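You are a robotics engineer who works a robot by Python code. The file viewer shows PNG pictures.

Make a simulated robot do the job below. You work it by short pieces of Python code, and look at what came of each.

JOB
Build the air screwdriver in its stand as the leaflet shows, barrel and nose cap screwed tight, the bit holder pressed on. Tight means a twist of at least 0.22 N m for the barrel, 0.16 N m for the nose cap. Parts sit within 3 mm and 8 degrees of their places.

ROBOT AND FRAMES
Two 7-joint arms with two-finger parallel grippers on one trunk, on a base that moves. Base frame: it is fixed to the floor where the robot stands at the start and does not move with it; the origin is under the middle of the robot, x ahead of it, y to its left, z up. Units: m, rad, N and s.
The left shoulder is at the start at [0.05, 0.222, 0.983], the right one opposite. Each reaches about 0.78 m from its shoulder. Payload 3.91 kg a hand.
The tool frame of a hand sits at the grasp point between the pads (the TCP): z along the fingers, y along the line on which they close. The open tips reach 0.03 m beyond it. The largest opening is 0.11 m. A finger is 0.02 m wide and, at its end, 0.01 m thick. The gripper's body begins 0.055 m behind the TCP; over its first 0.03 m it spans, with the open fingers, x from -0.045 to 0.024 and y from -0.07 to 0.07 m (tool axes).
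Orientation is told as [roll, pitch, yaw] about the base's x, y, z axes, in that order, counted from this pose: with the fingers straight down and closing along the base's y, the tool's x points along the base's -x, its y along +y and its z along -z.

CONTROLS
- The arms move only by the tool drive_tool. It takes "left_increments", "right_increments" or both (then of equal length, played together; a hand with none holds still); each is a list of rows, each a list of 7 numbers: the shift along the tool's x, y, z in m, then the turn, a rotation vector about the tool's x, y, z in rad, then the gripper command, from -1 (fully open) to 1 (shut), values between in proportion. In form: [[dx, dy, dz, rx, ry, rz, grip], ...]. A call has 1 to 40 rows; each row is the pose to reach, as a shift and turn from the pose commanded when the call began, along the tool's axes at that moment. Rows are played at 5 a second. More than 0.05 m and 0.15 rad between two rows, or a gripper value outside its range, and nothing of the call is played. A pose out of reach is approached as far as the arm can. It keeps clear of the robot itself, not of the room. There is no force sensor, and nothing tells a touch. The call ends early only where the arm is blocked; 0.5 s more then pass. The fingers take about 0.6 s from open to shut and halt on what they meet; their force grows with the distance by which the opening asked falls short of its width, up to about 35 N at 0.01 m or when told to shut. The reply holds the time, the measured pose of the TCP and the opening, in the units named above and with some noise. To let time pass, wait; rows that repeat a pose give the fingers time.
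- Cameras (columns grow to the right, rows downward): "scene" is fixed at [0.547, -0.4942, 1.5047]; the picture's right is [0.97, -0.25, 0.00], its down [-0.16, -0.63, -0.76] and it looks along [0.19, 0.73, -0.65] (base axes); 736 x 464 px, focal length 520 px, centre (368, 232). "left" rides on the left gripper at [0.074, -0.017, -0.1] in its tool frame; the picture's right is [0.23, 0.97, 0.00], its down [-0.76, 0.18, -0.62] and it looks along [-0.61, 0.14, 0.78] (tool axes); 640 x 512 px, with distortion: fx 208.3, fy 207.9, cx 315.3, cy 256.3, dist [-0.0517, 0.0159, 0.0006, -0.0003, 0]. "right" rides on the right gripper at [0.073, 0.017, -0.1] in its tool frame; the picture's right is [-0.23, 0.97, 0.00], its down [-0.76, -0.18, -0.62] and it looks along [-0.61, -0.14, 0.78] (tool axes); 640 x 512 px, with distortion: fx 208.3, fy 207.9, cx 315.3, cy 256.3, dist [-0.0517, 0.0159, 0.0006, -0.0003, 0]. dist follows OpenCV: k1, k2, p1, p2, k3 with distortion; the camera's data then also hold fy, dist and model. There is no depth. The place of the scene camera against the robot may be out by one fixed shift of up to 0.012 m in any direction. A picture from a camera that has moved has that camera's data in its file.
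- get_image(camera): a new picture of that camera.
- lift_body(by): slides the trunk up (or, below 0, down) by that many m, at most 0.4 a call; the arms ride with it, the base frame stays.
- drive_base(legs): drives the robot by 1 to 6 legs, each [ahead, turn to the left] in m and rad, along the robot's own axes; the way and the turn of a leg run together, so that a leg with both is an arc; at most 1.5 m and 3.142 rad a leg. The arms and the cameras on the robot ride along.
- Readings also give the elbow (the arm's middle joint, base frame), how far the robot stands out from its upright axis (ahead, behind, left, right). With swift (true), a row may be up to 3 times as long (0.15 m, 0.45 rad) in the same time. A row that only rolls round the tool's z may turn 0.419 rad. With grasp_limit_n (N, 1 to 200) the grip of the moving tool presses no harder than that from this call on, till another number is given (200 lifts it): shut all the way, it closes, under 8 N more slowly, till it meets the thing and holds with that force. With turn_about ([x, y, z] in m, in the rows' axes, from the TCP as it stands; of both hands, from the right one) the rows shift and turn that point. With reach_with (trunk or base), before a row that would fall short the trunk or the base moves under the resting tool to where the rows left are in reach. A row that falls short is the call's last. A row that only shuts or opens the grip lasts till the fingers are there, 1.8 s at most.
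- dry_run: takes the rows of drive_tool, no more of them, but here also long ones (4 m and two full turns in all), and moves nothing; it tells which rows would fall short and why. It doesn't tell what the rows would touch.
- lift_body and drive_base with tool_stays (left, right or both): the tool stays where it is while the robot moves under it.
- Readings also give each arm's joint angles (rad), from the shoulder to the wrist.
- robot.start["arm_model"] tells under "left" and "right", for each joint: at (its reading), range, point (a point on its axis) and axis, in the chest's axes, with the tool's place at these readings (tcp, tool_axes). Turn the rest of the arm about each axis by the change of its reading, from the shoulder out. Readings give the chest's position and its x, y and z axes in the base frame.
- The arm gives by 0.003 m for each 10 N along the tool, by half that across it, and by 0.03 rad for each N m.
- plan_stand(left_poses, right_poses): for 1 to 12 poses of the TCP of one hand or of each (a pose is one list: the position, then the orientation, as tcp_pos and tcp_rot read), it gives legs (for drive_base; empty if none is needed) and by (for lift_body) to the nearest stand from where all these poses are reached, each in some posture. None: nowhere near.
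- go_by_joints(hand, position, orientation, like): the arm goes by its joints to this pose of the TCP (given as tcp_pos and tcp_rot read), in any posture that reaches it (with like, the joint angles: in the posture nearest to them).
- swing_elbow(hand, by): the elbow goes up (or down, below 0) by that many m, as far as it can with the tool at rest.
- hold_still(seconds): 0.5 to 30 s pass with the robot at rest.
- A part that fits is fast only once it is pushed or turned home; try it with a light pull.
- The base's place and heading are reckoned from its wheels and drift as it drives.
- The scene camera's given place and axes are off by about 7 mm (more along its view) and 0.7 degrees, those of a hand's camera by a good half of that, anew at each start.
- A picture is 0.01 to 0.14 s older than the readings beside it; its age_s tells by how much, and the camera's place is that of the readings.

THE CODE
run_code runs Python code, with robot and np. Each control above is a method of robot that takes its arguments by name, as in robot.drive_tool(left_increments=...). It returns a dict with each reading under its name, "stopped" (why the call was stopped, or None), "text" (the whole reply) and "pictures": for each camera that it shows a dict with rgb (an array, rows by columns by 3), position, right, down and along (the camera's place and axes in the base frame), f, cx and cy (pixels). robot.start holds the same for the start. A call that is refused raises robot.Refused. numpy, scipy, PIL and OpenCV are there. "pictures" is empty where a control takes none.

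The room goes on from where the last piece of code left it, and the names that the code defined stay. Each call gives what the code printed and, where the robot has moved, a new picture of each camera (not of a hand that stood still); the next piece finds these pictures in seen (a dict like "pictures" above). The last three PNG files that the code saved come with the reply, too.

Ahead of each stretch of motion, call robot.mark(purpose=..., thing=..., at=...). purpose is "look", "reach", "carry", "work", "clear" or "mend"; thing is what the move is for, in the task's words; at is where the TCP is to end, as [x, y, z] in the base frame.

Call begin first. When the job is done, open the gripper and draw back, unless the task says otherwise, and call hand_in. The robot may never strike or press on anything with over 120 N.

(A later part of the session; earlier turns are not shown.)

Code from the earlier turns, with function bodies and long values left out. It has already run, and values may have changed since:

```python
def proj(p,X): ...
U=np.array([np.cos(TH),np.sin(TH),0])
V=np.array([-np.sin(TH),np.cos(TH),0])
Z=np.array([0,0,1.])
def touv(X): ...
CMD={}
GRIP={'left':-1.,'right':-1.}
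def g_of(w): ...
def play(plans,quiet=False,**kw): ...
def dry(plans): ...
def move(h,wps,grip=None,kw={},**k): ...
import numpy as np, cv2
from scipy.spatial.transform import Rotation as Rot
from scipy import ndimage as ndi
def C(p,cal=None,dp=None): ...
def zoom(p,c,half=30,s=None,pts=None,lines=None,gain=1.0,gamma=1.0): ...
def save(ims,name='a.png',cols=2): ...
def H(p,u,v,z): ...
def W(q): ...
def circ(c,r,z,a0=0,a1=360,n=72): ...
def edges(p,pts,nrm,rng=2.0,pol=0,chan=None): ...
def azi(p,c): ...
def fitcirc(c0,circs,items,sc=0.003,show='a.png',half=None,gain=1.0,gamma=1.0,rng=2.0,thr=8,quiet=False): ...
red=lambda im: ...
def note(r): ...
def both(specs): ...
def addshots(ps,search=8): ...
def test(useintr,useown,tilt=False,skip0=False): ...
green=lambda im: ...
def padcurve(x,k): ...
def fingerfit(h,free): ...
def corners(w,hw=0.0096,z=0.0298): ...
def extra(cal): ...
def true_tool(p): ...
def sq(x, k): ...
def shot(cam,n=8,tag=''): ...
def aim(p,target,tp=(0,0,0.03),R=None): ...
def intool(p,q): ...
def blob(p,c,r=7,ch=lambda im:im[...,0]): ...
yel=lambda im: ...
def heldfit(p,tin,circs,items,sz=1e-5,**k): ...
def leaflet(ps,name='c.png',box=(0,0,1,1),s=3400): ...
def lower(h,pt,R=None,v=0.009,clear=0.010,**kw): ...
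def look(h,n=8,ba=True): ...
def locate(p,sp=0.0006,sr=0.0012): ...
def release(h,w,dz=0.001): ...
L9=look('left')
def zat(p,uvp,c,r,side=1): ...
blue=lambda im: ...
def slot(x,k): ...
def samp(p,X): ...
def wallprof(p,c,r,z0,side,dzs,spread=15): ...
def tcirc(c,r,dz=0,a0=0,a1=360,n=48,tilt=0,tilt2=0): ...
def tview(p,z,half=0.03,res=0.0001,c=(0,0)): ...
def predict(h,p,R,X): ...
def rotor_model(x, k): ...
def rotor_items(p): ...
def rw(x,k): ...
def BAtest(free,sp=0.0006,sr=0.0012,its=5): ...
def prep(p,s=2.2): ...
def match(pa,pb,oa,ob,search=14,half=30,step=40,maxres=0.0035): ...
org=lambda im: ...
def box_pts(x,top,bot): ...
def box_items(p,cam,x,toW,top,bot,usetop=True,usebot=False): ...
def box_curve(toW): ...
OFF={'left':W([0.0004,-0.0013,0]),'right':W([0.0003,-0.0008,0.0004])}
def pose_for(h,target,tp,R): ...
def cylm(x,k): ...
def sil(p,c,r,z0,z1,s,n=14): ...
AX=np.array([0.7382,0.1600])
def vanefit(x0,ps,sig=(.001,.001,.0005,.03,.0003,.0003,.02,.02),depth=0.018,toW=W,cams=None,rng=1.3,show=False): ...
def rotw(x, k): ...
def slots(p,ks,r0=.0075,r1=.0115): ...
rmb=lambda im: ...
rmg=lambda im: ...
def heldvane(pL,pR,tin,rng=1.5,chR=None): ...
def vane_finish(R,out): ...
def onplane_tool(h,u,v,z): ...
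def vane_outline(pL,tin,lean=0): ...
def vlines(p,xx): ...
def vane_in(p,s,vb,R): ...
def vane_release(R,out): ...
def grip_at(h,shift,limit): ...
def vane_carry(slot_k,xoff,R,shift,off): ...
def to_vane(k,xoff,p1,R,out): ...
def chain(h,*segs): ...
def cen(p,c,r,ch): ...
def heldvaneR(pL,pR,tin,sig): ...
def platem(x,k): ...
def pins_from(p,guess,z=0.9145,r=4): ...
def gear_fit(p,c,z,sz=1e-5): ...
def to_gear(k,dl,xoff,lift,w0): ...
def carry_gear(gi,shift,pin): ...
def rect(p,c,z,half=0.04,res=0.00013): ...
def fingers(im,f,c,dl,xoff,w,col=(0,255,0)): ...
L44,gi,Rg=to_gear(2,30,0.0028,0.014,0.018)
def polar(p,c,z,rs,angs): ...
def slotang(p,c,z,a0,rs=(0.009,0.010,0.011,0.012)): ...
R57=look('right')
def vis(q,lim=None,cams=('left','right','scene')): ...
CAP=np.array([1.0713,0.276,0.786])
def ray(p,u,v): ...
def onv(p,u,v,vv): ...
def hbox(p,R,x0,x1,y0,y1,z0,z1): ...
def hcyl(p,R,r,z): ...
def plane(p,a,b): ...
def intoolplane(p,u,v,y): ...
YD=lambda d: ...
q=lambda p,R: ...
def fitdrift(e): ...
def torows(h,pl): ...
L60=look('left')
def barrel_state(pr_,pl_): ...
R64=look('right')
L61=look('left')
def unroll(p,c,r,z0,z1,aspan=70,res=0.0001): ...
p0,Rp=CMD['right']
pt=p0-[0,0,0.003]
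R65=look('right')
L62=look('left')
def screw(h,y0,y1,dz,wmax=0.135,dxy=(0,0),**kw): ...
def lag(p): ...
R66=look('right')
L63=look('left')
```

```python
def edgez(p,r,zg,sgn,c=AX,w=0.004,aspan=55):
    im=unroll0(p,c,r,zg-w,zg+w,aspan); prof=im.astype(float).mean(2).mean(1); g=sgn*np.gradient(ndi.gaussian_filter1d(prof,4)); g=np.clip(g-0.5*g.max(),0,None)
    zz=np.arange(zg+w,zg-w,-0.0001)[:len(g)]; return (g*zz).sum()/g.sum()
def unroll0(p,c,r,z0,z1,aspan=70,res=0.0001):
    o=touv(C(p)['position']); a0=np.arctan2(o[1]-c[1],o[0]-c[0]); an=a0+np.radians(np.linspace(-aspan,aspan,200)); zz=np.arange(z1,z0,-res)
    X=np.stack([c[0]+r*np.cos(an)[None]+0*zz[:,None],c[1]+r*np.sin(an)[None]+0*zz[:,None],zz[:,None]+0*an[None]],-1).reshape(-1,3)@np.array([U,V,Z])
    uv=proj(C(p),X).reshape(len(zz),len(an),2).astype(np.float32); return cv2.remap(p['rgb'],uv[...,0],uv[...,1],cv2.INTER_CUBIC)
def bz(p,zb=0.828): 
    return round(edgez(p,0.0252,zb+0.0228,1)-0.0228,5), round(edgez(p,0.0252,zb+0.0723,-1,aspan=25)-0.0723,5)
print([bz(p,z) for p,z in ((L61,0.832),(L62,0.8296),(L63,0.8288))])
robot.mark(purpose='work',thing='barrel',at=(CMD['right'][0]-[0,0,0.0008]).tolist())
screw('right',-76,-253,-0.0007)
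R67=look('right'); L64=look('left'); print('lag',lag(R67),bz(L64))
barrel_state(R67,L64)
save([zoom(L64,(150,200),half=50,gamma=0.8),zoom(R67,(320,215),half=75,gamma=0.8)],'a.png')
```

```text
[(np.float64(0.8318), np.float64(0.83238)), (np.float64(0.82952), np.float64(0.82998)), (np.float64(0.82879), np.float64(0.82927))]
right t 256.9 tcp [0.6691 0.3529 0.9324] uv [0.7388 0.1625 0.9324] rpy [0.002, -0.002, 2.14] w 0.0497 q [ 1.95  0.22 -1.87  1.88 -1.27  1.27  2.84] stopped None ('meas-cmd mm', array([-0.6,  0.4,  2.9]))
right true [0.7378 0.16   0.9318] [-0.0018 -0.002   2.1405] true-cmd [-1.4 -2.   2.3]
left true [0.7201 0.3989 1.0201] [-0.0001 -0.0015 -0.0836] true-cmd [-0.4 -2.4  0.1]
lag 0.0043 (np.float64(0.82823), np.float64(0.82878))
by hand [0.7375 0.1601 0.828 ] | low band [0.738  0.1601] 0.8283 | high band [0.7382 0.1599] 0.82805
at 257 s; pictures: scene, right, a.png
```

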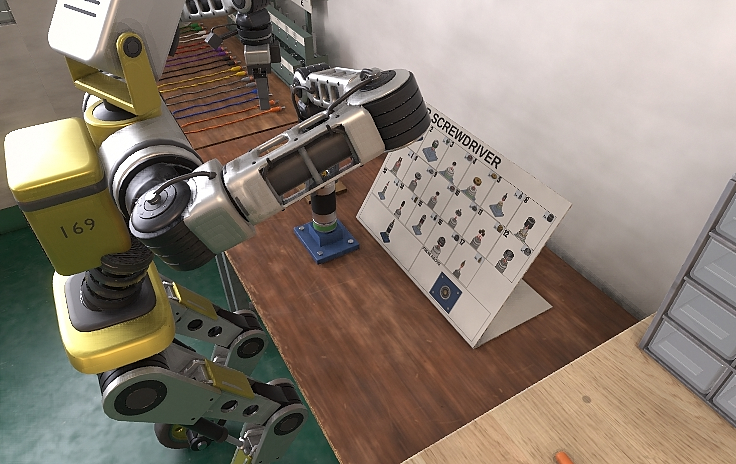

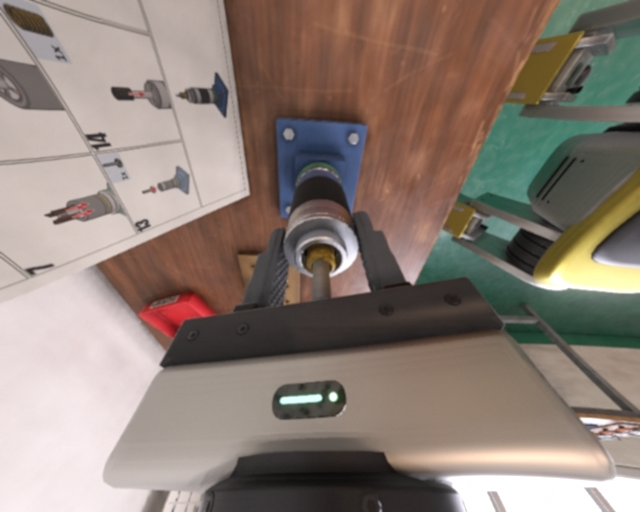

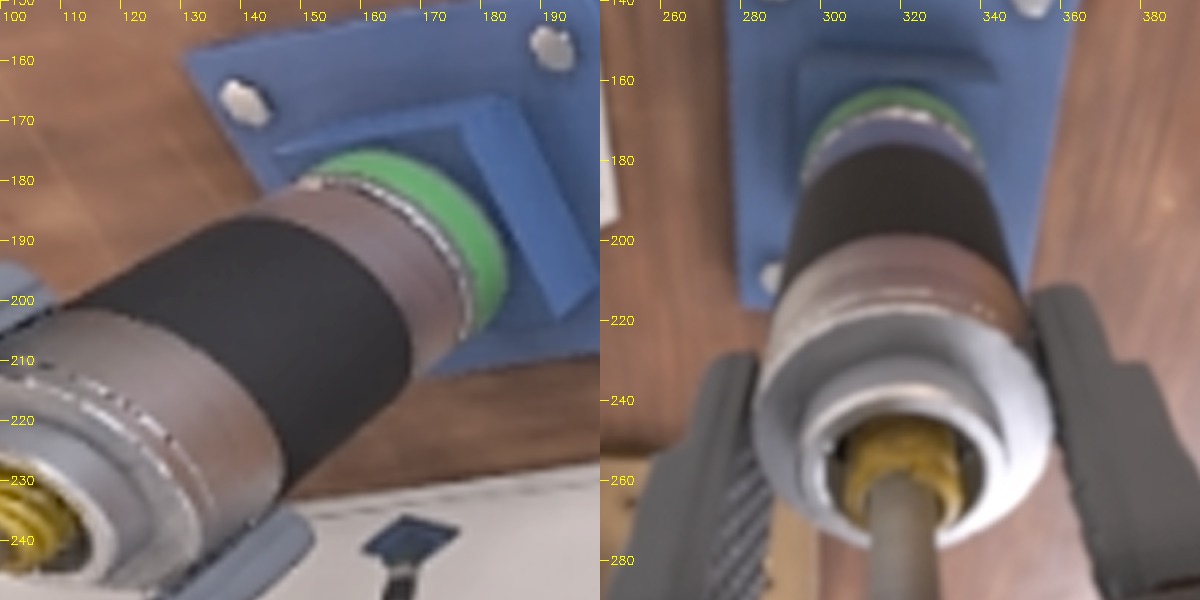

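```python
def roll(h,y0,y1,rate):
    p0,_=CMD[h]; n=int(np.ceil(abs(np.radians(y1-y0))/rate))+2; wt=np.ones(n); wt[0]=wt[-1]=0.4; wt[1]=wt[-2]=0.8; s=np.cumsum(wt)/wt.sum()
    return [(p0,YD(y0+(y1-y0)*k),GRIP[h]) for k in s]
def regrip(h,y0,y1,w,dz,limit,thing):
    p0,R=CMD[h]
    robot.mark(purpose='reach',thing=thing,at=(p0+[0,0,dz]).tolist())
    p1=p0+[0,0,dz]
    pl=[(p1,R,GRIP[h]),(p1,R,g_of(w))]
    c0,g0=CMD[h],GRIP[h]; CMD[h]=(p1,R); GRIP[h]=g_of(w); pl+=roll(h,y0,y1,0.39); CMD[h],GRIP[h]=c0,g0
    pl+=[(p1,YD(y1),g_of(w)),(p1,YD(y1),1.0)]
    return play({h:pl},grasp_limit_n=limit)
r=regrip('right',-253,72,0.064,0.0015,20,'barrel')
R68=look('right'); L65=look('left'); print('lag',lag(R68),bz(L65))
p0,R=CMD['right']
robot.mark(purpose='work',thing='barrel',at=(p0-[0,0,0.001]).tolist())
p1=p0-[0,0,0.001]; pl=[(p1,YD(67),1.0)]
CMD['right']=(p1,YD(67)); pl+=roll('right',67,-250,0.25); CMD['right']=(p0,R)
play({'right':pl})
R69=look('right'); L66=look('left'); print('lag',lag(R69),bz(L66))
save([zoom(L66,(150,200),half=50,gamma=0.8),zoom(R69,(320,215),half=75,gamma=0.8)],'a.png')
```

```text
right t 262.5 tcp [0.6693 0.3526 0.9322] uv [0.7389 0.1622 0.9322] rpy [0.003, -0.003, 1.531] w 0.0497 q [ 1.66  0.26 -1.57  1.88 -1.48  1.56 -2.78] stopped None ('meas-cmd mm', array([-0.4,  0.1,  1.2]))
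right true [0.7374 0.1594 0.9319] [-0.0007 -0.0037  1.5297] true-cmd [-1.8 -2.6  0.9]
left true [0.7203 0.3989 1.02  ] [-0.0003 -0.0011 -0.0837] true-cmd [-0.3 -2.4  0. ]
lag 0.0043 (np.float64(0.82808), np.float64(0.82859))
right t 268.1 tcp [0.669  0.3512 0.93  ] uv [0.7382 0.1609 0.93  ] rpy [0.003, -0.001, 2.195] w 0.0493 q [ 1.93  0.22 -1.85  1.88 -1.28  1.29  2.79] stopped None ('meas-cmd mm', array([-0.7, -1.3,  0. ]))
right true [0.738  0.1598 0.9303] [ 0.0006 -0.0003  2.1951] true-cmd [-1.2 -2.2  0.3]
left true [0.7203 0.3989 1.02  ] [-0.0002 -0.0011 -0.0836] true-cmd [-0.3 -2.4  0. ]
lag 0.0065 (np.float64(0.82669), np.float64(0.82721))
at 268 s; pictures: scene, right, a.png
```

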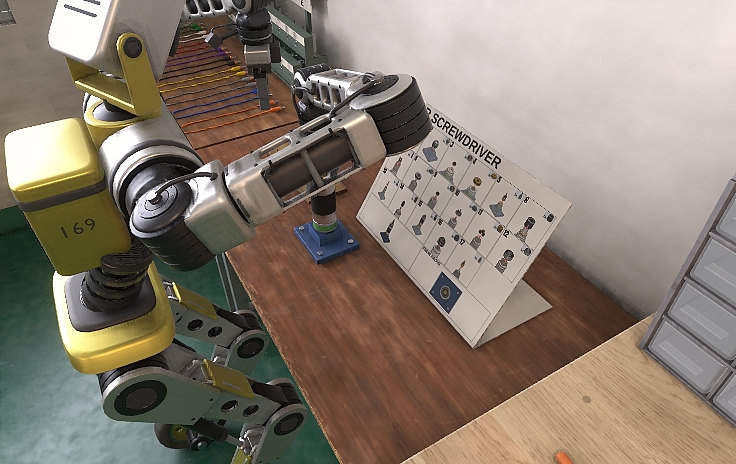

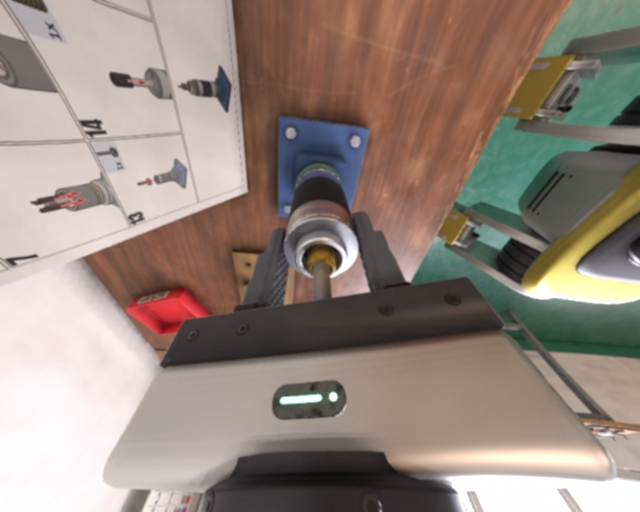

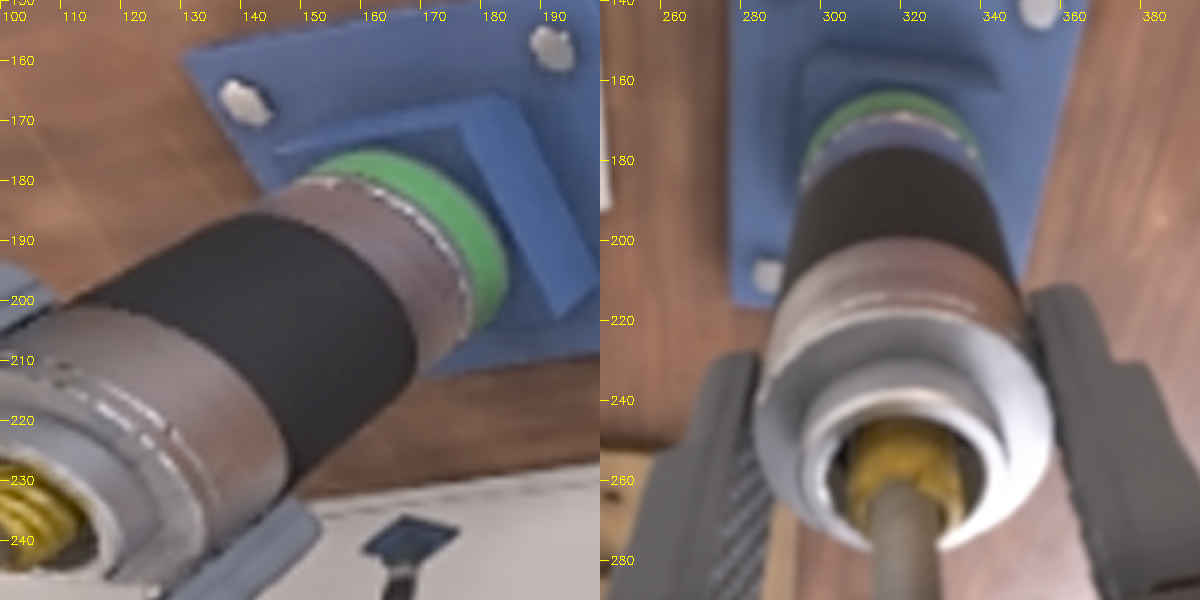

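```python
r=regrip('right',-250,72,0.064,-0.0003,20,'barrel')
R70=look('right'); print('lag',lag(R70))
p0,R=CMD['right']
robot.mark(purpose='work',thing='barrel',at=p0.tolist())
p1=p0-[0,0,0.0005]; pl=[(p1,YD(67),1.0)]
CMD['right']=(p1,YD(67)); pl+=roll('right',67,-80,0.2); CMD['right']=(p0,R)
play({'right':pl})
R71=look('right'); L67=look('left'); print('lag',lag(R71),bz(L67))
save([zoom(L67,(150,200),half=50,gamma=0.8),zoom(R71,(320,215),half=75,gamma=0.8)],'a.png')
```

```text
right t 273.6 tcp [0.6689 0.3512 0.9297] uv [0.7381 0.161  0.9297] rpy [-0.001, 0.001, 1.527] w 0.0497 q [ 1.65  0.26 -1.57  1.88 -1.49  1.57 -2.77] stopped None ('meas-cmd mm', array([-0.8, -1.3,  0. ]))
right true [0.7373 0.1595 0.9303] [-0.003  -0.0032  1.5276] true-cmd [-1.9 -2.5  0.6]
lag 0.0022
right t 277.2 tcp [0.6684 0.3524 0.9298] uv [0.738  0.1622 0.9298] rpy [0.0, 0.001, -1.128] w 0.0497 q [ 1.75  0.26 -1.67  1.88 -1.42  1.47 -0.13] stopped None ('meas-cmd mm', array([-1.3, -0.1,  0.6]))
right true [0.7386 0.1608 0.9294] [-0.0009 -0.0006 -1.1241] true-cmd [-0.6 -1.2  0.2]
left true [0.7203 0.3988 1.0201] [-0.0002 -0.0011 -0.0837] true-cmd [-0.2 -2.5  0.1]
lag 0.0034 (np.float64(0.82614), np.float64(0.82659))
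at 277 s; pictures: scene, right, a.png
```

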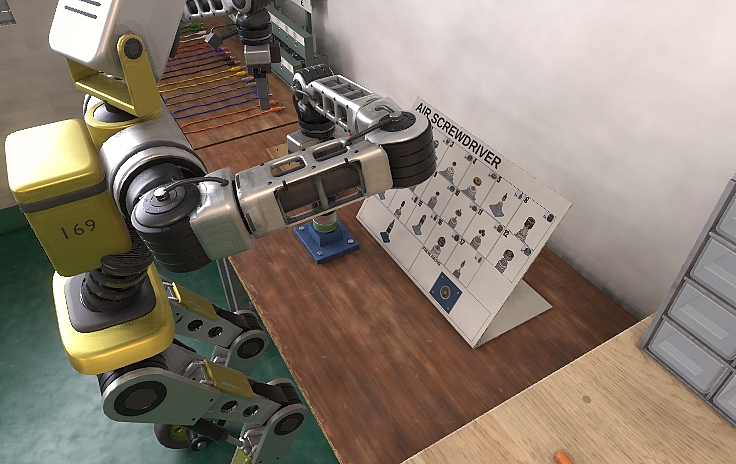

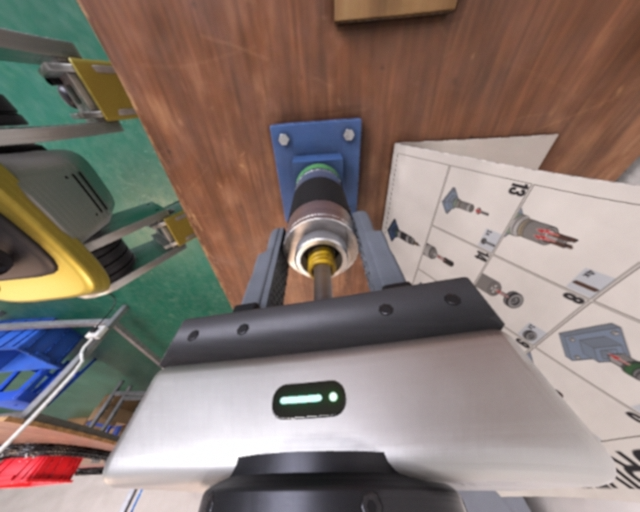

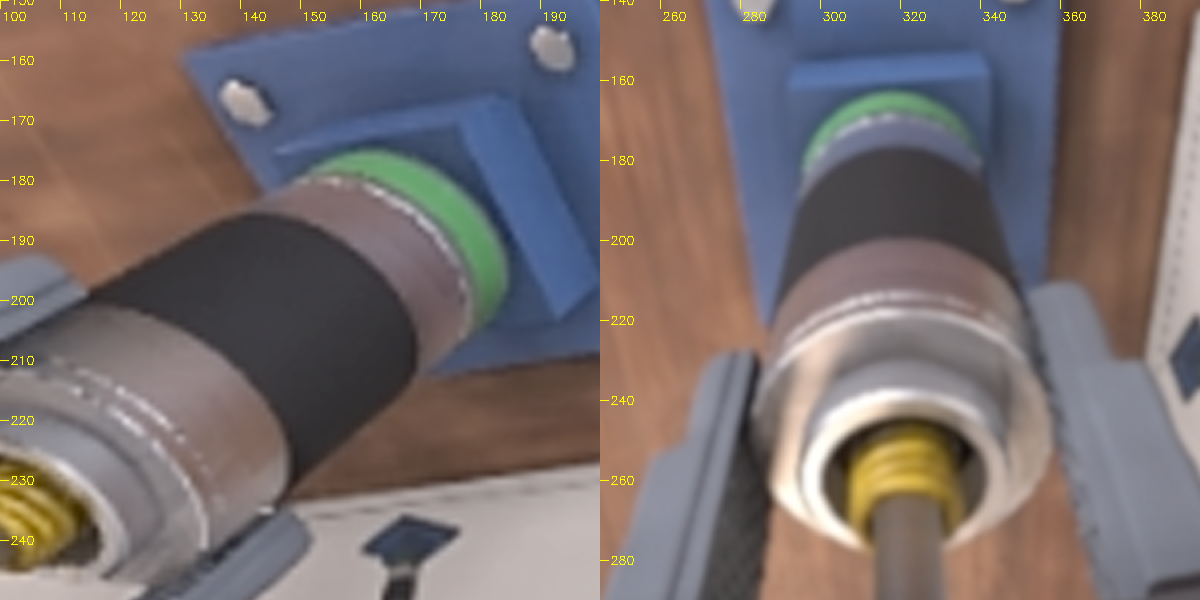

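```python
p0,R=CMD['right']
robot.mark(purpose='work',thing='barrel',at=p0.tolist())
p1=p0-[0,0,0.0006]; pl=[(p1,YD(-84),1.0)]
CMD['right']=(p1,YD(-84)); pl+=roll('right',-84,-252,0.2); CMD['right']=(p0,R)
play({'right':pl})
R72=look('right'); L68=look('left'); print('lag',lag(R72),bz(L68))
save([zoom(L68,(150,200),half=50,gamma=0.8),unroll(L68,AX,0.025,0.80,0.86)],'a.png')
```

```text
right t 281.1 tcp [0.6703 0.3525 0.9281] uv [0.7398 0.1618 0.9281] rpy [0.0, -0.002, 2.159] w 0.0497 q [ 1.92  0.22 -1.85  1.88 -1.29  1.29  2.83] stopped None ('meas-cmd mm', array([ 0.6,  0. , -0.5]))
right true [0.7379 0.1598 0.9287] [-0.0008 -0.0001  2.1609] true-cmd [-1.3 -2.1  0.1]
left true [0.7203 0.3988 1.02  ] [-0.0002 -0.0011 -0.0838] true-cmd [-0.3 -2.4  0. ]
lag 0.0072 (np.float64(0.82548), np.float64(0.8259))
at 281 s; pictures: scene, right, a.png
```

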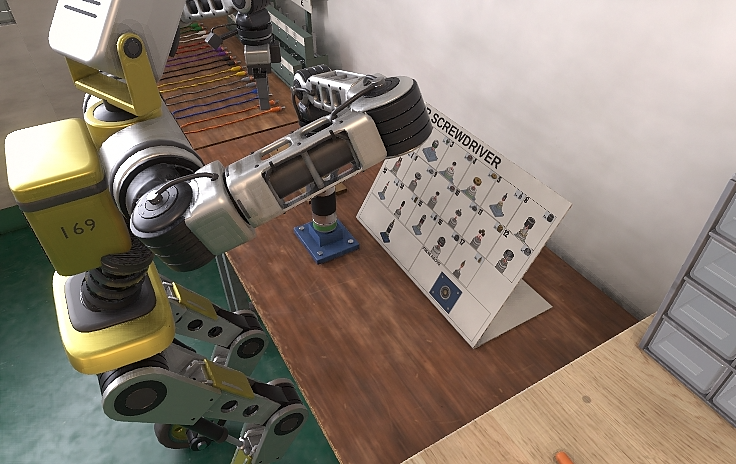

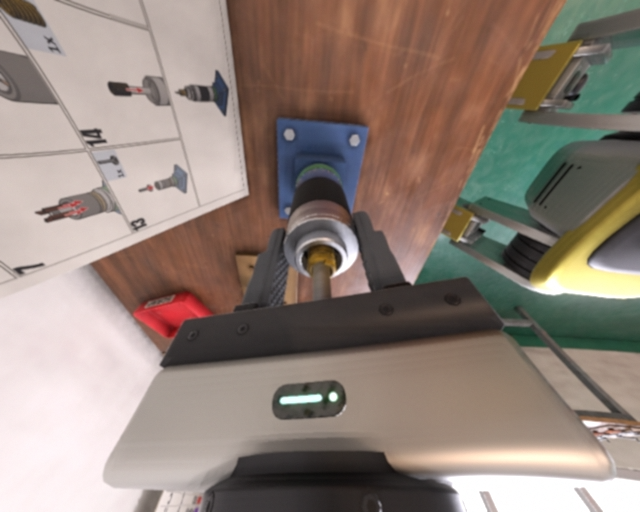

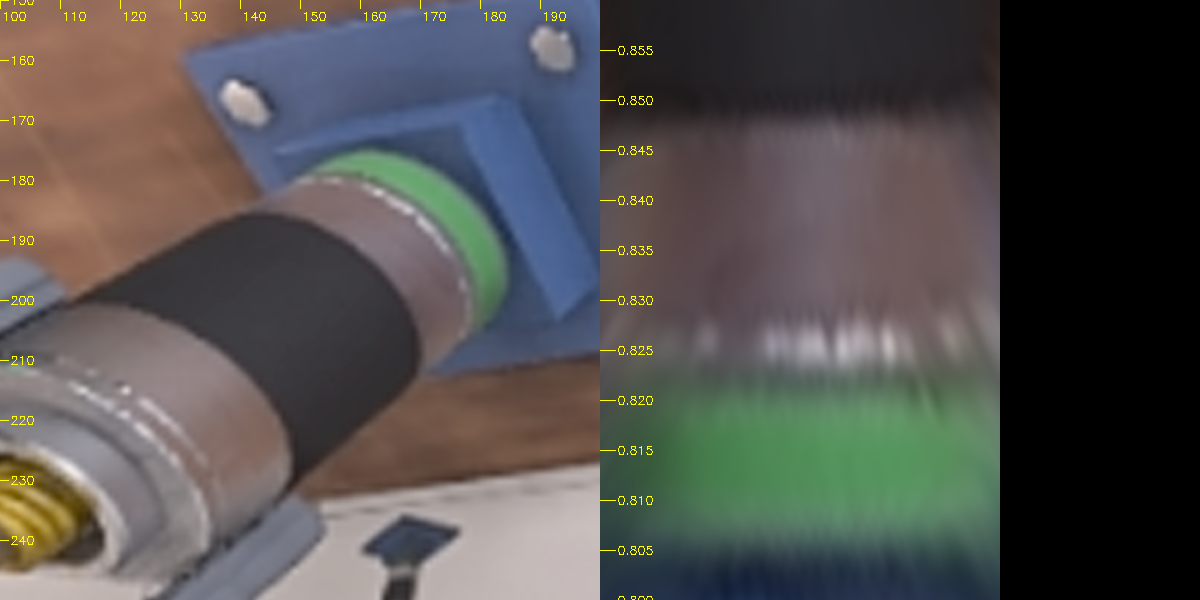

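```python
def stroke(h,y0,y1,dz,rate,thing):
    p0,R=CMD[h]; robot.mark(purpose='work',thing=thing,at=(p0+[0,0,dz]).tolist())
    p1=p0+[0,0,dz]; pl=[(p1,YD(y0-4),1.0)]
    CMD[h]=(p1,YD(y0-4)); pl+=roll(h,y0-4,y1,rate); CMD[h]=(p0,R)
    return play({h:pl})
r=regrip('right',-252,72,0.064,-0.0002,20,'barrel')
R73=look('right'); print('lag',lag(R73))
stroke('right',72,-60,-0.0004,0.16,'barrel')
R74=look('right'); L69=look('left'); print('lag',lag(R74),bz(L69))
```

```text
right t 286.4 tcp [0.6702 0.3525 0.928 ] uv [0.7397 0.1619 0.928 ] rpy [0.004, -0.001, 1.532] w 0.05 q [ 1.65  0.26 -1.57  1.88 -1.49  1.56 -2.78] stopped None ('meas-cmd mm', array([ 0.5,  0. , -0.4]))
right true [0.7372 0.1594 0.929 ] [-0.0001 -0.0045  1.5313] true-cmd [-2.1 -2.5  0.6]
lag 0.0059
right t 290.1 tcp [0.6699 0.3528 0.9276] uv [0.7395 0.1622 0.9276] rpy [0.0, 0.0, -0.765] w 0.0499 q [ 1.72  0.26 -1.66  1.88 -1.44  1.48 -0.48] stopped None ('meas-cmd mm', array([ 0.2,  0.3, -0.4]))
right true [0.7381 0.161  0.9282] [-0.0002 -0.0011 -0.7641] true-cmd [-1.1 -1.   0.3]
left true [0.7203 0.3989 1.02  ] [-0.0002 -0.0011 -0.0836] true-cmd [-0.2 -2.4  0. ]
lag 0.0143 (np.float64(0.82515), np.float64(0.82547))
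at 290 s; pictures: scene, right
```

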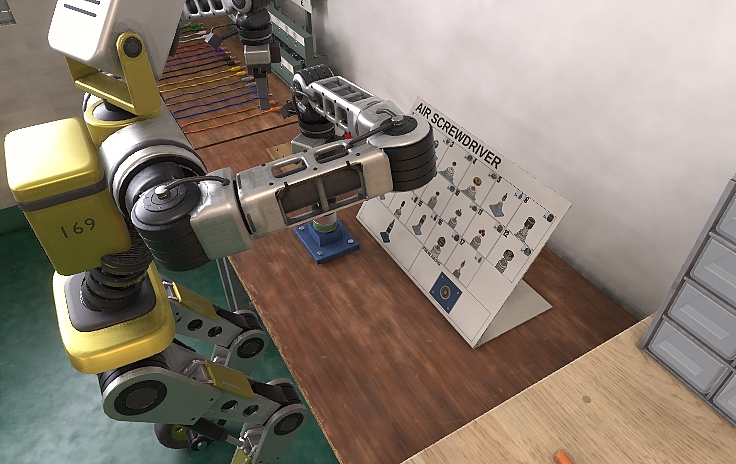

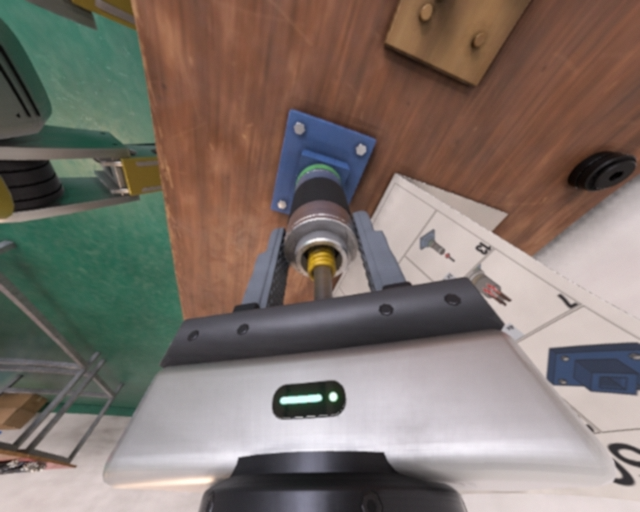

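```python
p0,R=CMD['right']; robot.mark(purpose='work',thing='barrel',at=p0.tolist())
pl=[(p0,R,1.0)]+roll('right',-60,-90,0.08)
play({'right':pl},grasp_limit_n=35)
R75=look('right'); L70=look('left'); print('lag',lag(R75),bz(L70))
```

```text
right t 292.4 tcp [0.6702 0.3526 0.9276] uv [0.7398 0.162  0.9276] rpy [-0.001, 0.001, -1.281] w 0.05 q [ 1.74  0.26 -1.67  1.88 -1.43  1.47  0.03] stopped None ('meas-cmd mm', array([ 0.5,  0.1, -0.4]))
right true [0.7387 0.1608 0.9282] [-0.0013 -0.001  -1.2793] true-cmd [-0.5 -1.1  0.2]
left true [0.7203 0.3989 1.02  ] [-0.0002 -0.001  -0.0836] true-cmd [-0.3 -2.4  0. ]
lag 0.0227 (np.float64(0.82513), np.float64(0.82543))
at 292 s; pictures: scene, right
```

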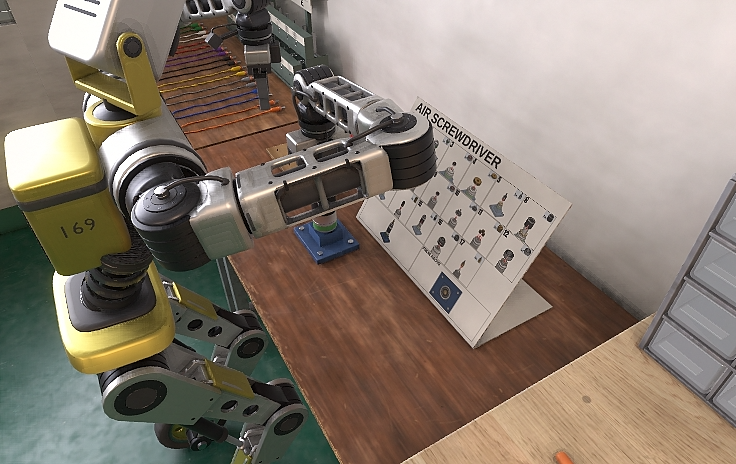

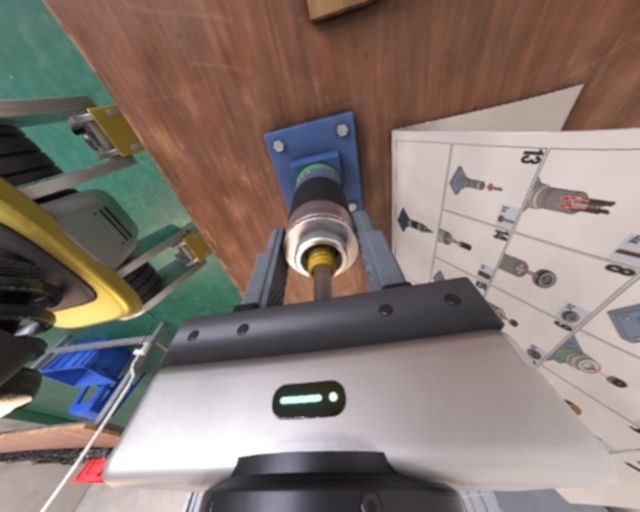

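```python
def YT(yaw,tilt): return YD(yaw)@Rot.from_euler('y',-np.radians(tilt)).as_matrix()
Rc=YT(-15,27); print(touv(Rc[:,2]),touv(Rc[:,0]))
OFF['left']=W([-0.0003,-0.0024,0]); OFF['right']=W([-0.001,-0.0018,0.0004])
gp=np.array([0,0,0.023])
pv=pose_for('left',[CAP[0],CAP[1],0.7745],gp,Rc)
p0,Rp=CMD['right']; RW2=W([0.70,-0.07,1.02])
robot.mark(purpose='clear',thing='barrel',at=RW2.tolist())
play({'right':[(p0,YD(-89.3),1.0),(p0,YD(-89),g_of(0.07))]},quiet=True)
robot.mark(purpose='reach',thing='nose cap',at=pv.tolist())
pr=chain('right',dict(wps=[(p0+W([0,-0.012,0.025]),YD(-89)),(p0+W([-0.005,-0.07,0.07]),YD(-70)),(RW2,YD(20))],vmax=0.02,wmax=0.11,grip=g_of(0.066)))
pl=chain('left',dict(wps=[(W([0.87,0.355,0.95]),YT(-17,15)),(W([0.99,0.31,0.875]),Rc),(pv+W([-0.012,0.003,0.034]),Rc)],vmax=0.03,grip=g_of(0.064)),dict(wps=[(pv,Rc)],vmax=0.009))
n=max(len(pl),len(pr)); print(len(pl),len(pr))
d=dry({'left':pl+[pl[-1]]*(n-len(pl)),'right':pr+[pr[-1]]*(n-len(pr))}); print(d)
if 'every row' in d:
    play({'left':pl,'right':pr})
    L71=look('left'); R76=look('right')
    print(intool(L71,[CAP[0],CAP[1],0.7745])*1000)
    ls=[proj(C(L71),circ(CAP,r,z)) for r,z in ((0.0212,0.7595),(0.0206,0.780),(0.016,0.786),(0.0055,0.786))]
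    save([zoom(L71,(315,225),half=50,gamma=0.6,lines=ls),zoom(R76,(520,250),half=75,gamma=0.8)],'a.png')
```

```text
[ 0.4385 -0.1175 -0.891 ] [-0.8606  0.2306 -0.454 ]
23 22
every row is in reach
left t 298.0 tcp [0.9487 0.5502 0.7947] uv [1.0607 0.2785 0.7947] rpy [-0.003, -0.471, 0.004] w 0.0645 q [ 1.31  0.22 -1.5   0.74  1.26 -0.93  0.3 ] stopped None ('meas-cmd mm', array([-0.1, -2.7, -0.3]))
right t 298.0 tcp [0.6942 0.1175 1.0203] uv [ 0.7005 -0.0711  1.0203] rpy [-0.002, -0.003, 0.623] w 0.0659 q [ 1.74  1.09 -1.29  2.28 -1.23  1.84 -2.24] stopped None ('meas-cmd mm', array([ 0.7, -0.9,  0.3]))
left true [1.0596 0.278  0.795 ] [ 0.0009 -0.4718  0.0022] true-cmd [-1.9 -3.2 -0. ]
right true [ 0.6995 -0.0712  1.0205] [-0.0022 -0.0034  0.6218] true-cmd [-0.5 -1.2  0.5]
[-1.1674  1.1662 23.5796]
at 298 s; pictures: scene, right, left, a.png
```

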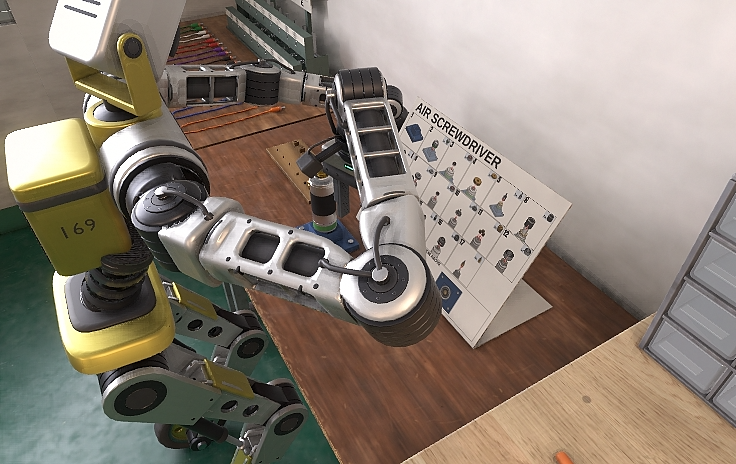

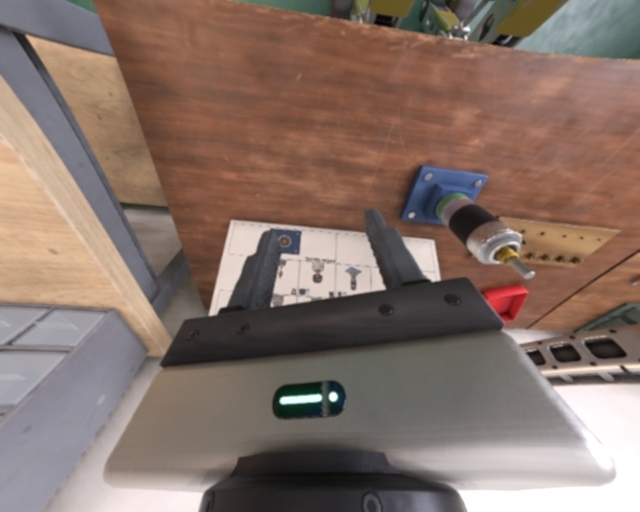

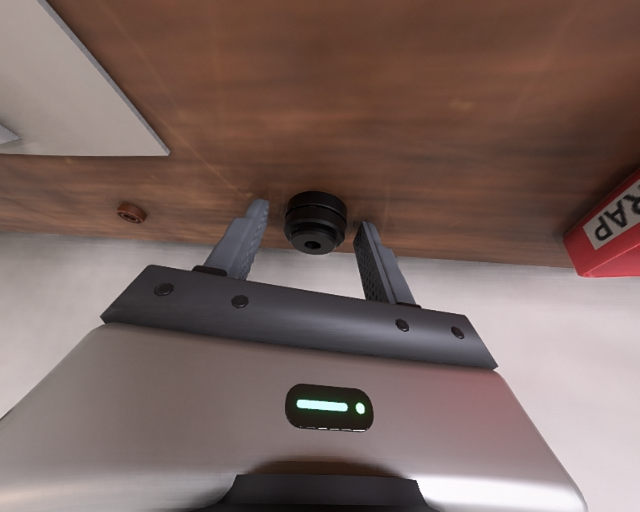

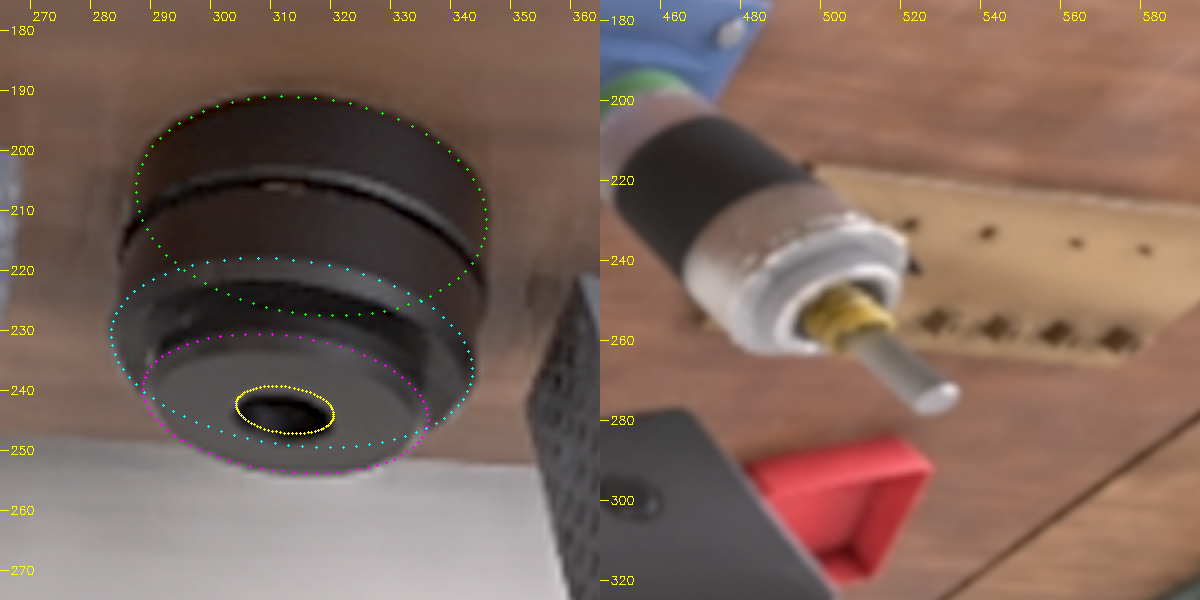

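```python
x=fitcirc(CAP,[(0.0160,0.7865,1e-3,1e-3),(0.0205,0.7805,1e-3,1e-3),(0.021,0.7595,1e-3,1e-4),(0.0052,0.7865,1e-3,1e-3)],[(p,0,'near',-1) for p in (L71,L44,L9)]+[(p,1,'near',-1) for p in (L71,L44,L9)]+[(p,2,'near',1) for p in (L71,L44,L9)]+[(p,3,'all',1) for p in (L71,L44,L9)],show='b.png',gamma=0.55,thr=4)
xc=x; print(intool(L71,[x[0],x[1],0.7745])*1000)
print(H(L71,131,212,0.764))
save([zoom(L71,(131,212),half=25,gamma=0.7),zoom(L71,(600,220),half=50,gamma=0.8)],'a.png')
```

```text
centre [1.0711 0.276 ] sd [0.13 0.05] | dia,z [(np.float64(32.57), np.float64(0.786), np.float64(0.1)), (np.float64(41.33), np.float64(0.7801), np.float64(0.12)), (np.float64(43.39), np.float64(0.7596), np.float64(0.09)), (np.float64(11.06), np.float64(0.7872), np.float64(0.08))] [(0.12, 47), (0.09, 44), (0.11, 43), (0.11, 36), (0.07, 46), (0.1, 39), (0.08, 48), (0.08, 48), (0.11, 48), (0.13, 48), (0.14, 48), (0.13, 48)]
[-0.9766  1.1331 23.4822]
[1.0767 0.1177 0.764 ]
at 298 s; pictures: b.png, a.png
```

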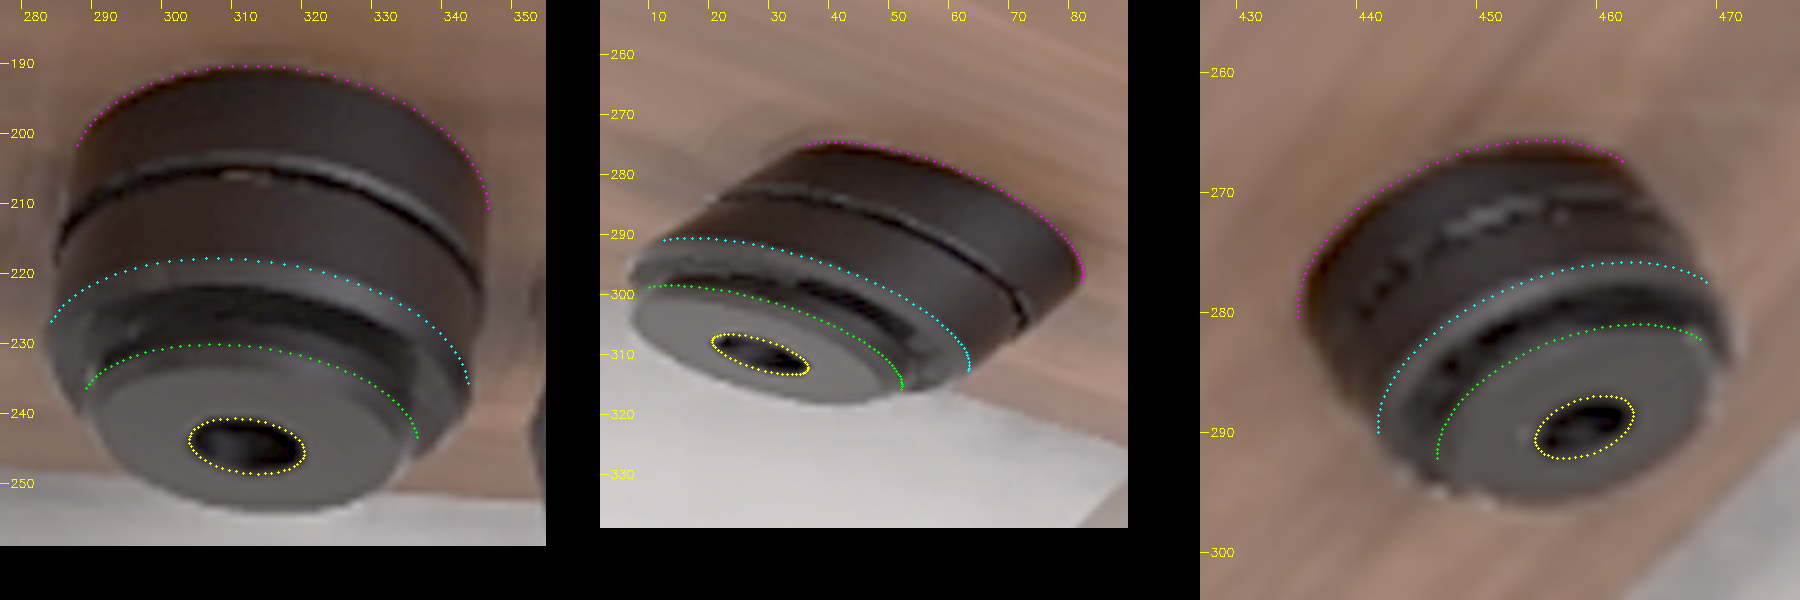

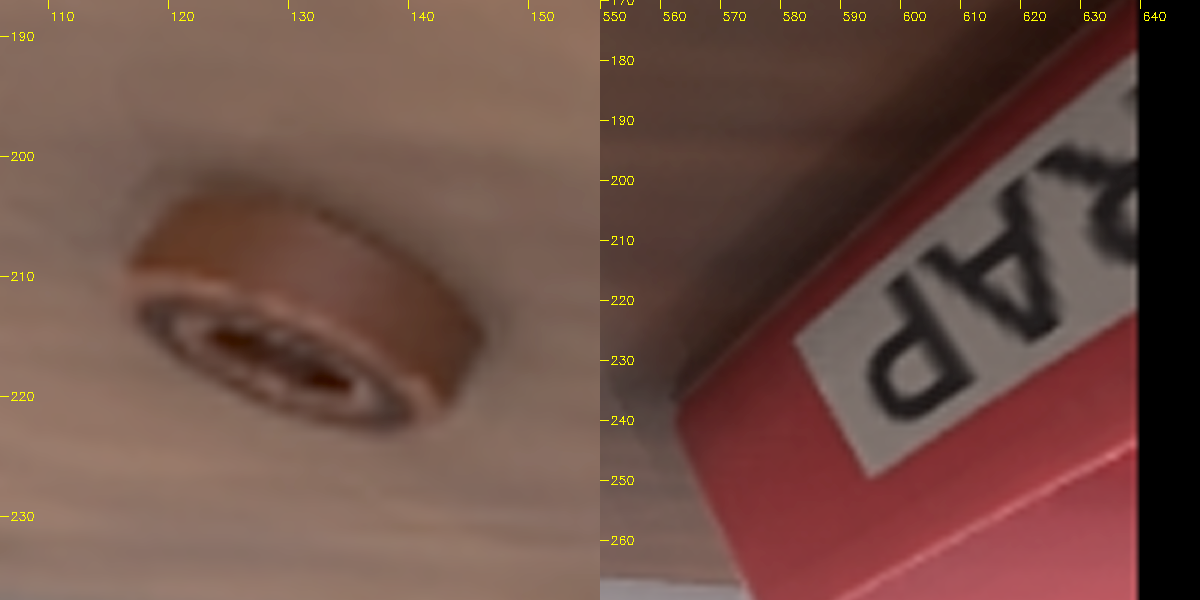

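```python
robot.mark(purpose='reach',thing='nose cap',at=CMD['left'][0].tolist())
r=grip_at('left',[-0.0005,0.0011,0.0002],16)
L72=look('left')
x=fitcirc(CAP,[(0.0163,0.786,1e-4,1e-4),(0.02065,0.7801,1e-4,1e-4),(0.0217,0.7595,1e-4,1e-4),(0.0055,0.7872,1e-4,1e-4)],[(L72,0,'near',-1),(L72,1,'near',-1),(L72,2,'near',1),(L72,3,'all',1)],show=None,thr=4)
cB=intool(L72,[x[0],x[1],0.7595]); cT=intool(L72,[x[0],x[1],0.7872]); print(cB*1000,cT*1000)
p0,Rc=CMD['left']; Rc2=YT(-25,27)
hov=W([0.7382,0.1606,0.979])-Rc2@cB-W([-0.0003,-0.0022,0])
robot.mark(purpose='carry',thing='nose cap',at=(hov-[0,0,0.05]).tolist())
pl=chain('left',dict(wps=[(p0+[0,0,0.012],Rc)],vmax=0.012,ease=False),dict(wps=[(W([1.0,0.305,0.865]),Rc),(W([0.88,0.33,0.96]),YT(-18,27)),(W([0.775,0.25,1.02]),YT(-23,27)),(hov+W([0.002,0.012,0.008]),Rc2),(hov,Rc2)],vmax=0.03))
d=dry({'left':pl}); print(len(pl),d)
if 'every row' in d:
    play({'left':pl})
    L73=look('left'); R77=look('right')
    t,Rt=true_tool(L73); print('cap bottom',touv(t+Rt@cB),'top',touv(t+Rt@cT))
    save([zoom(L73,(315,200),half=60,gamma=0.6),zoom(R77,(555,285),half=60,gamma=0.8)],'a.png')
```

```text
left t 299.7 tcp [0.9488 0.5515 0.7956] uv [1.0612 0.2797 0.7956] rpy [-0.001, -0.471, 0.004] w 0.0429 q [ 1.31  0.22 -1.5   0.73  1.26 -0.93  0.29] stopped None ('meas-cmd mm', array([-0.5, -2.5,  0.6]))
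left true [1.0603 0.2787 0.7949] [ 0.002  -0.4728  0.0016] true-cmd [-2.1 -3.3 -0.1]
centre [1.071  0.2759] sd [0.1  0.05] | dia,z [(np.float64(32.57), np.float64(0.786), np.float64(0.08)), (np.float64(41.42), np.float64(0.7801), np.float64(0.08)), (np.float64(43.45), np.float64(0.7595), np.float64(0.09)), (np.float64(11.44), np.float64(0.7872), np.float64(0.07))] [(0.12, 42), (0.09, 30), (0.06, 48), (0.11, 48)]
[ 6.2335  0.0407 36.5708] [-6.381   0.0904 11.9099]
21 every row is in reach
left t 304.3 tcp [0.6577 0.3539 1.0143] uv [0.7281 0.1665 1.0143] rpy [-0.005, -0.474, -0.169] w 0.0429 q [ 1.76  0.44 -1.38  2.26  1.41 -1.57  1.38] stopped None ('meas-cmd mm', array([-0.2, -1. , -0.1]))
left true [0.7267 0.1658 1.0131] [-0.0043 -0.474  -0.1691] true-cmd [-1.8 -1.6 -1.3]
right true [ 0.6997 -0.0709  1.0202] [-0.0025 -0.0025  0.6201] true-cmd [-0.3 -0.9  0.2]
cap bottom [0.7367 0.161  0.9778] top [0.7368 0.1611 1.0055]
at 304 s; pictures: scene, left, a.png
```

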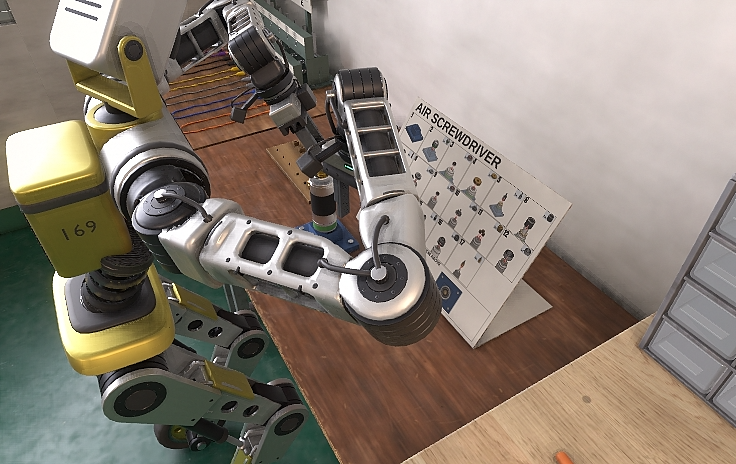

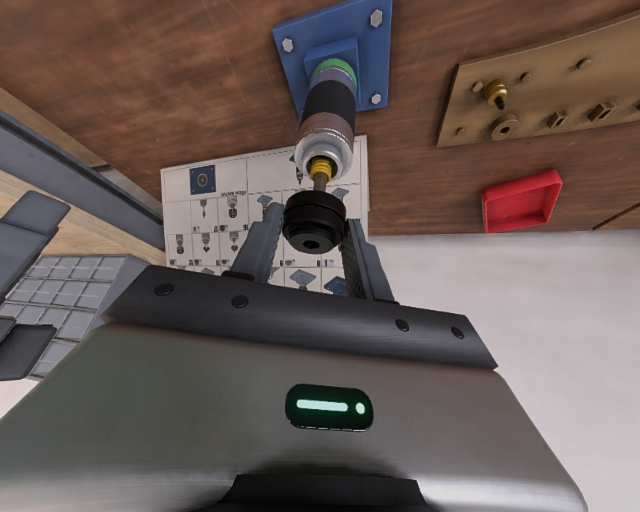

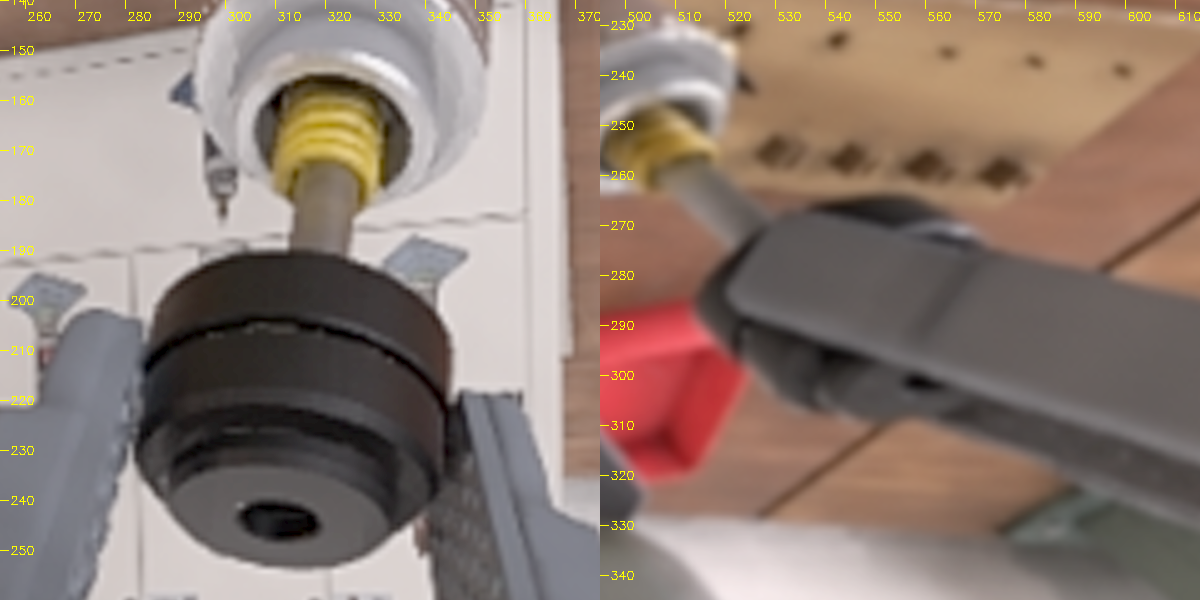

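```python
t,Rt=true_tool(L73); c=touv(t+Rt@cB); zb=c[2]
x=fitcirc(c,[(0.0163,zb+0.0265,5e-5,1e-3),(0.0217,zb,5e-5,1e-3),(0.0057,zb+0.0277,5e-5,1e-3)],[(L73,0,'near',-1),(L73,1,'near',1),(L73,2,'all',1)],show=None,thr=4)
xn=fitcirc(AX,[(0.0128,0.9329,2e-4,5e-4)],[(L73,0,'all',1),(R76,0,'all',1),(L70,0,'all',1)],show='b.png',thr=4)
print('tip',H(R76,529.3,274.6,0.9703))
for y in (178,187):
    row=L73['rgb'][y,305:330].astype(float).mean(1); w=np.clip((185-row)/40,0,1); px=(w*np.arange(305,330)).sum()/w.sum()
    o,d=ray(C(L73),px,y); o=touv(o); d=touv(d); s=(np.array([0.7382,0.1605])-o[:2])@d[:2]/(d[:2]@d[:2]); print(y,px,o+s*d)
ls=[proj(C(R76),circ([0.7382,0.1605],0.00475,z)) for z in (0.9695,0.955)]
save([zoom(R76,(520,265),half=20,gamma=0.8,lines=ls),zoom(L73,(317,178),half=20,gamma=0.8,lines=[proj(C(L73),circ([0.7382,0.1605],0.00475,z)) for z in (0.957,0.947)])],'a.png')
```

```text
centre [0.7365 0.1611] sd [0.47 0.16] | dia,z [(np.float64(32.6), np.float64(1.0044), np.float64(0.32)), (np.float64(43.42), np.float64(0.9782), np.float64(0.46)), (np.float64(11.38), np.float64(1.0057), np.float64(0.27))] [(0.11, 41), (0.07, 48), (0.19, 48)]
centre [0.7379 0.1605] sd [0.08 0.06] | dia,z [(np.float64(26.1), np.float64(0.9332), np.float64(0.08))] [(0.12, 42), (0.42, 42), (0.33, 43)]
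tip [0.7378 0.1609 0.9703]
178 318.1877551020408 [0.7377 0.1591 0.9443]
187 316.1012875536481 [0.7375 0.1586 0.954 ]
at 304 s; pictures: b.png, a.png
```

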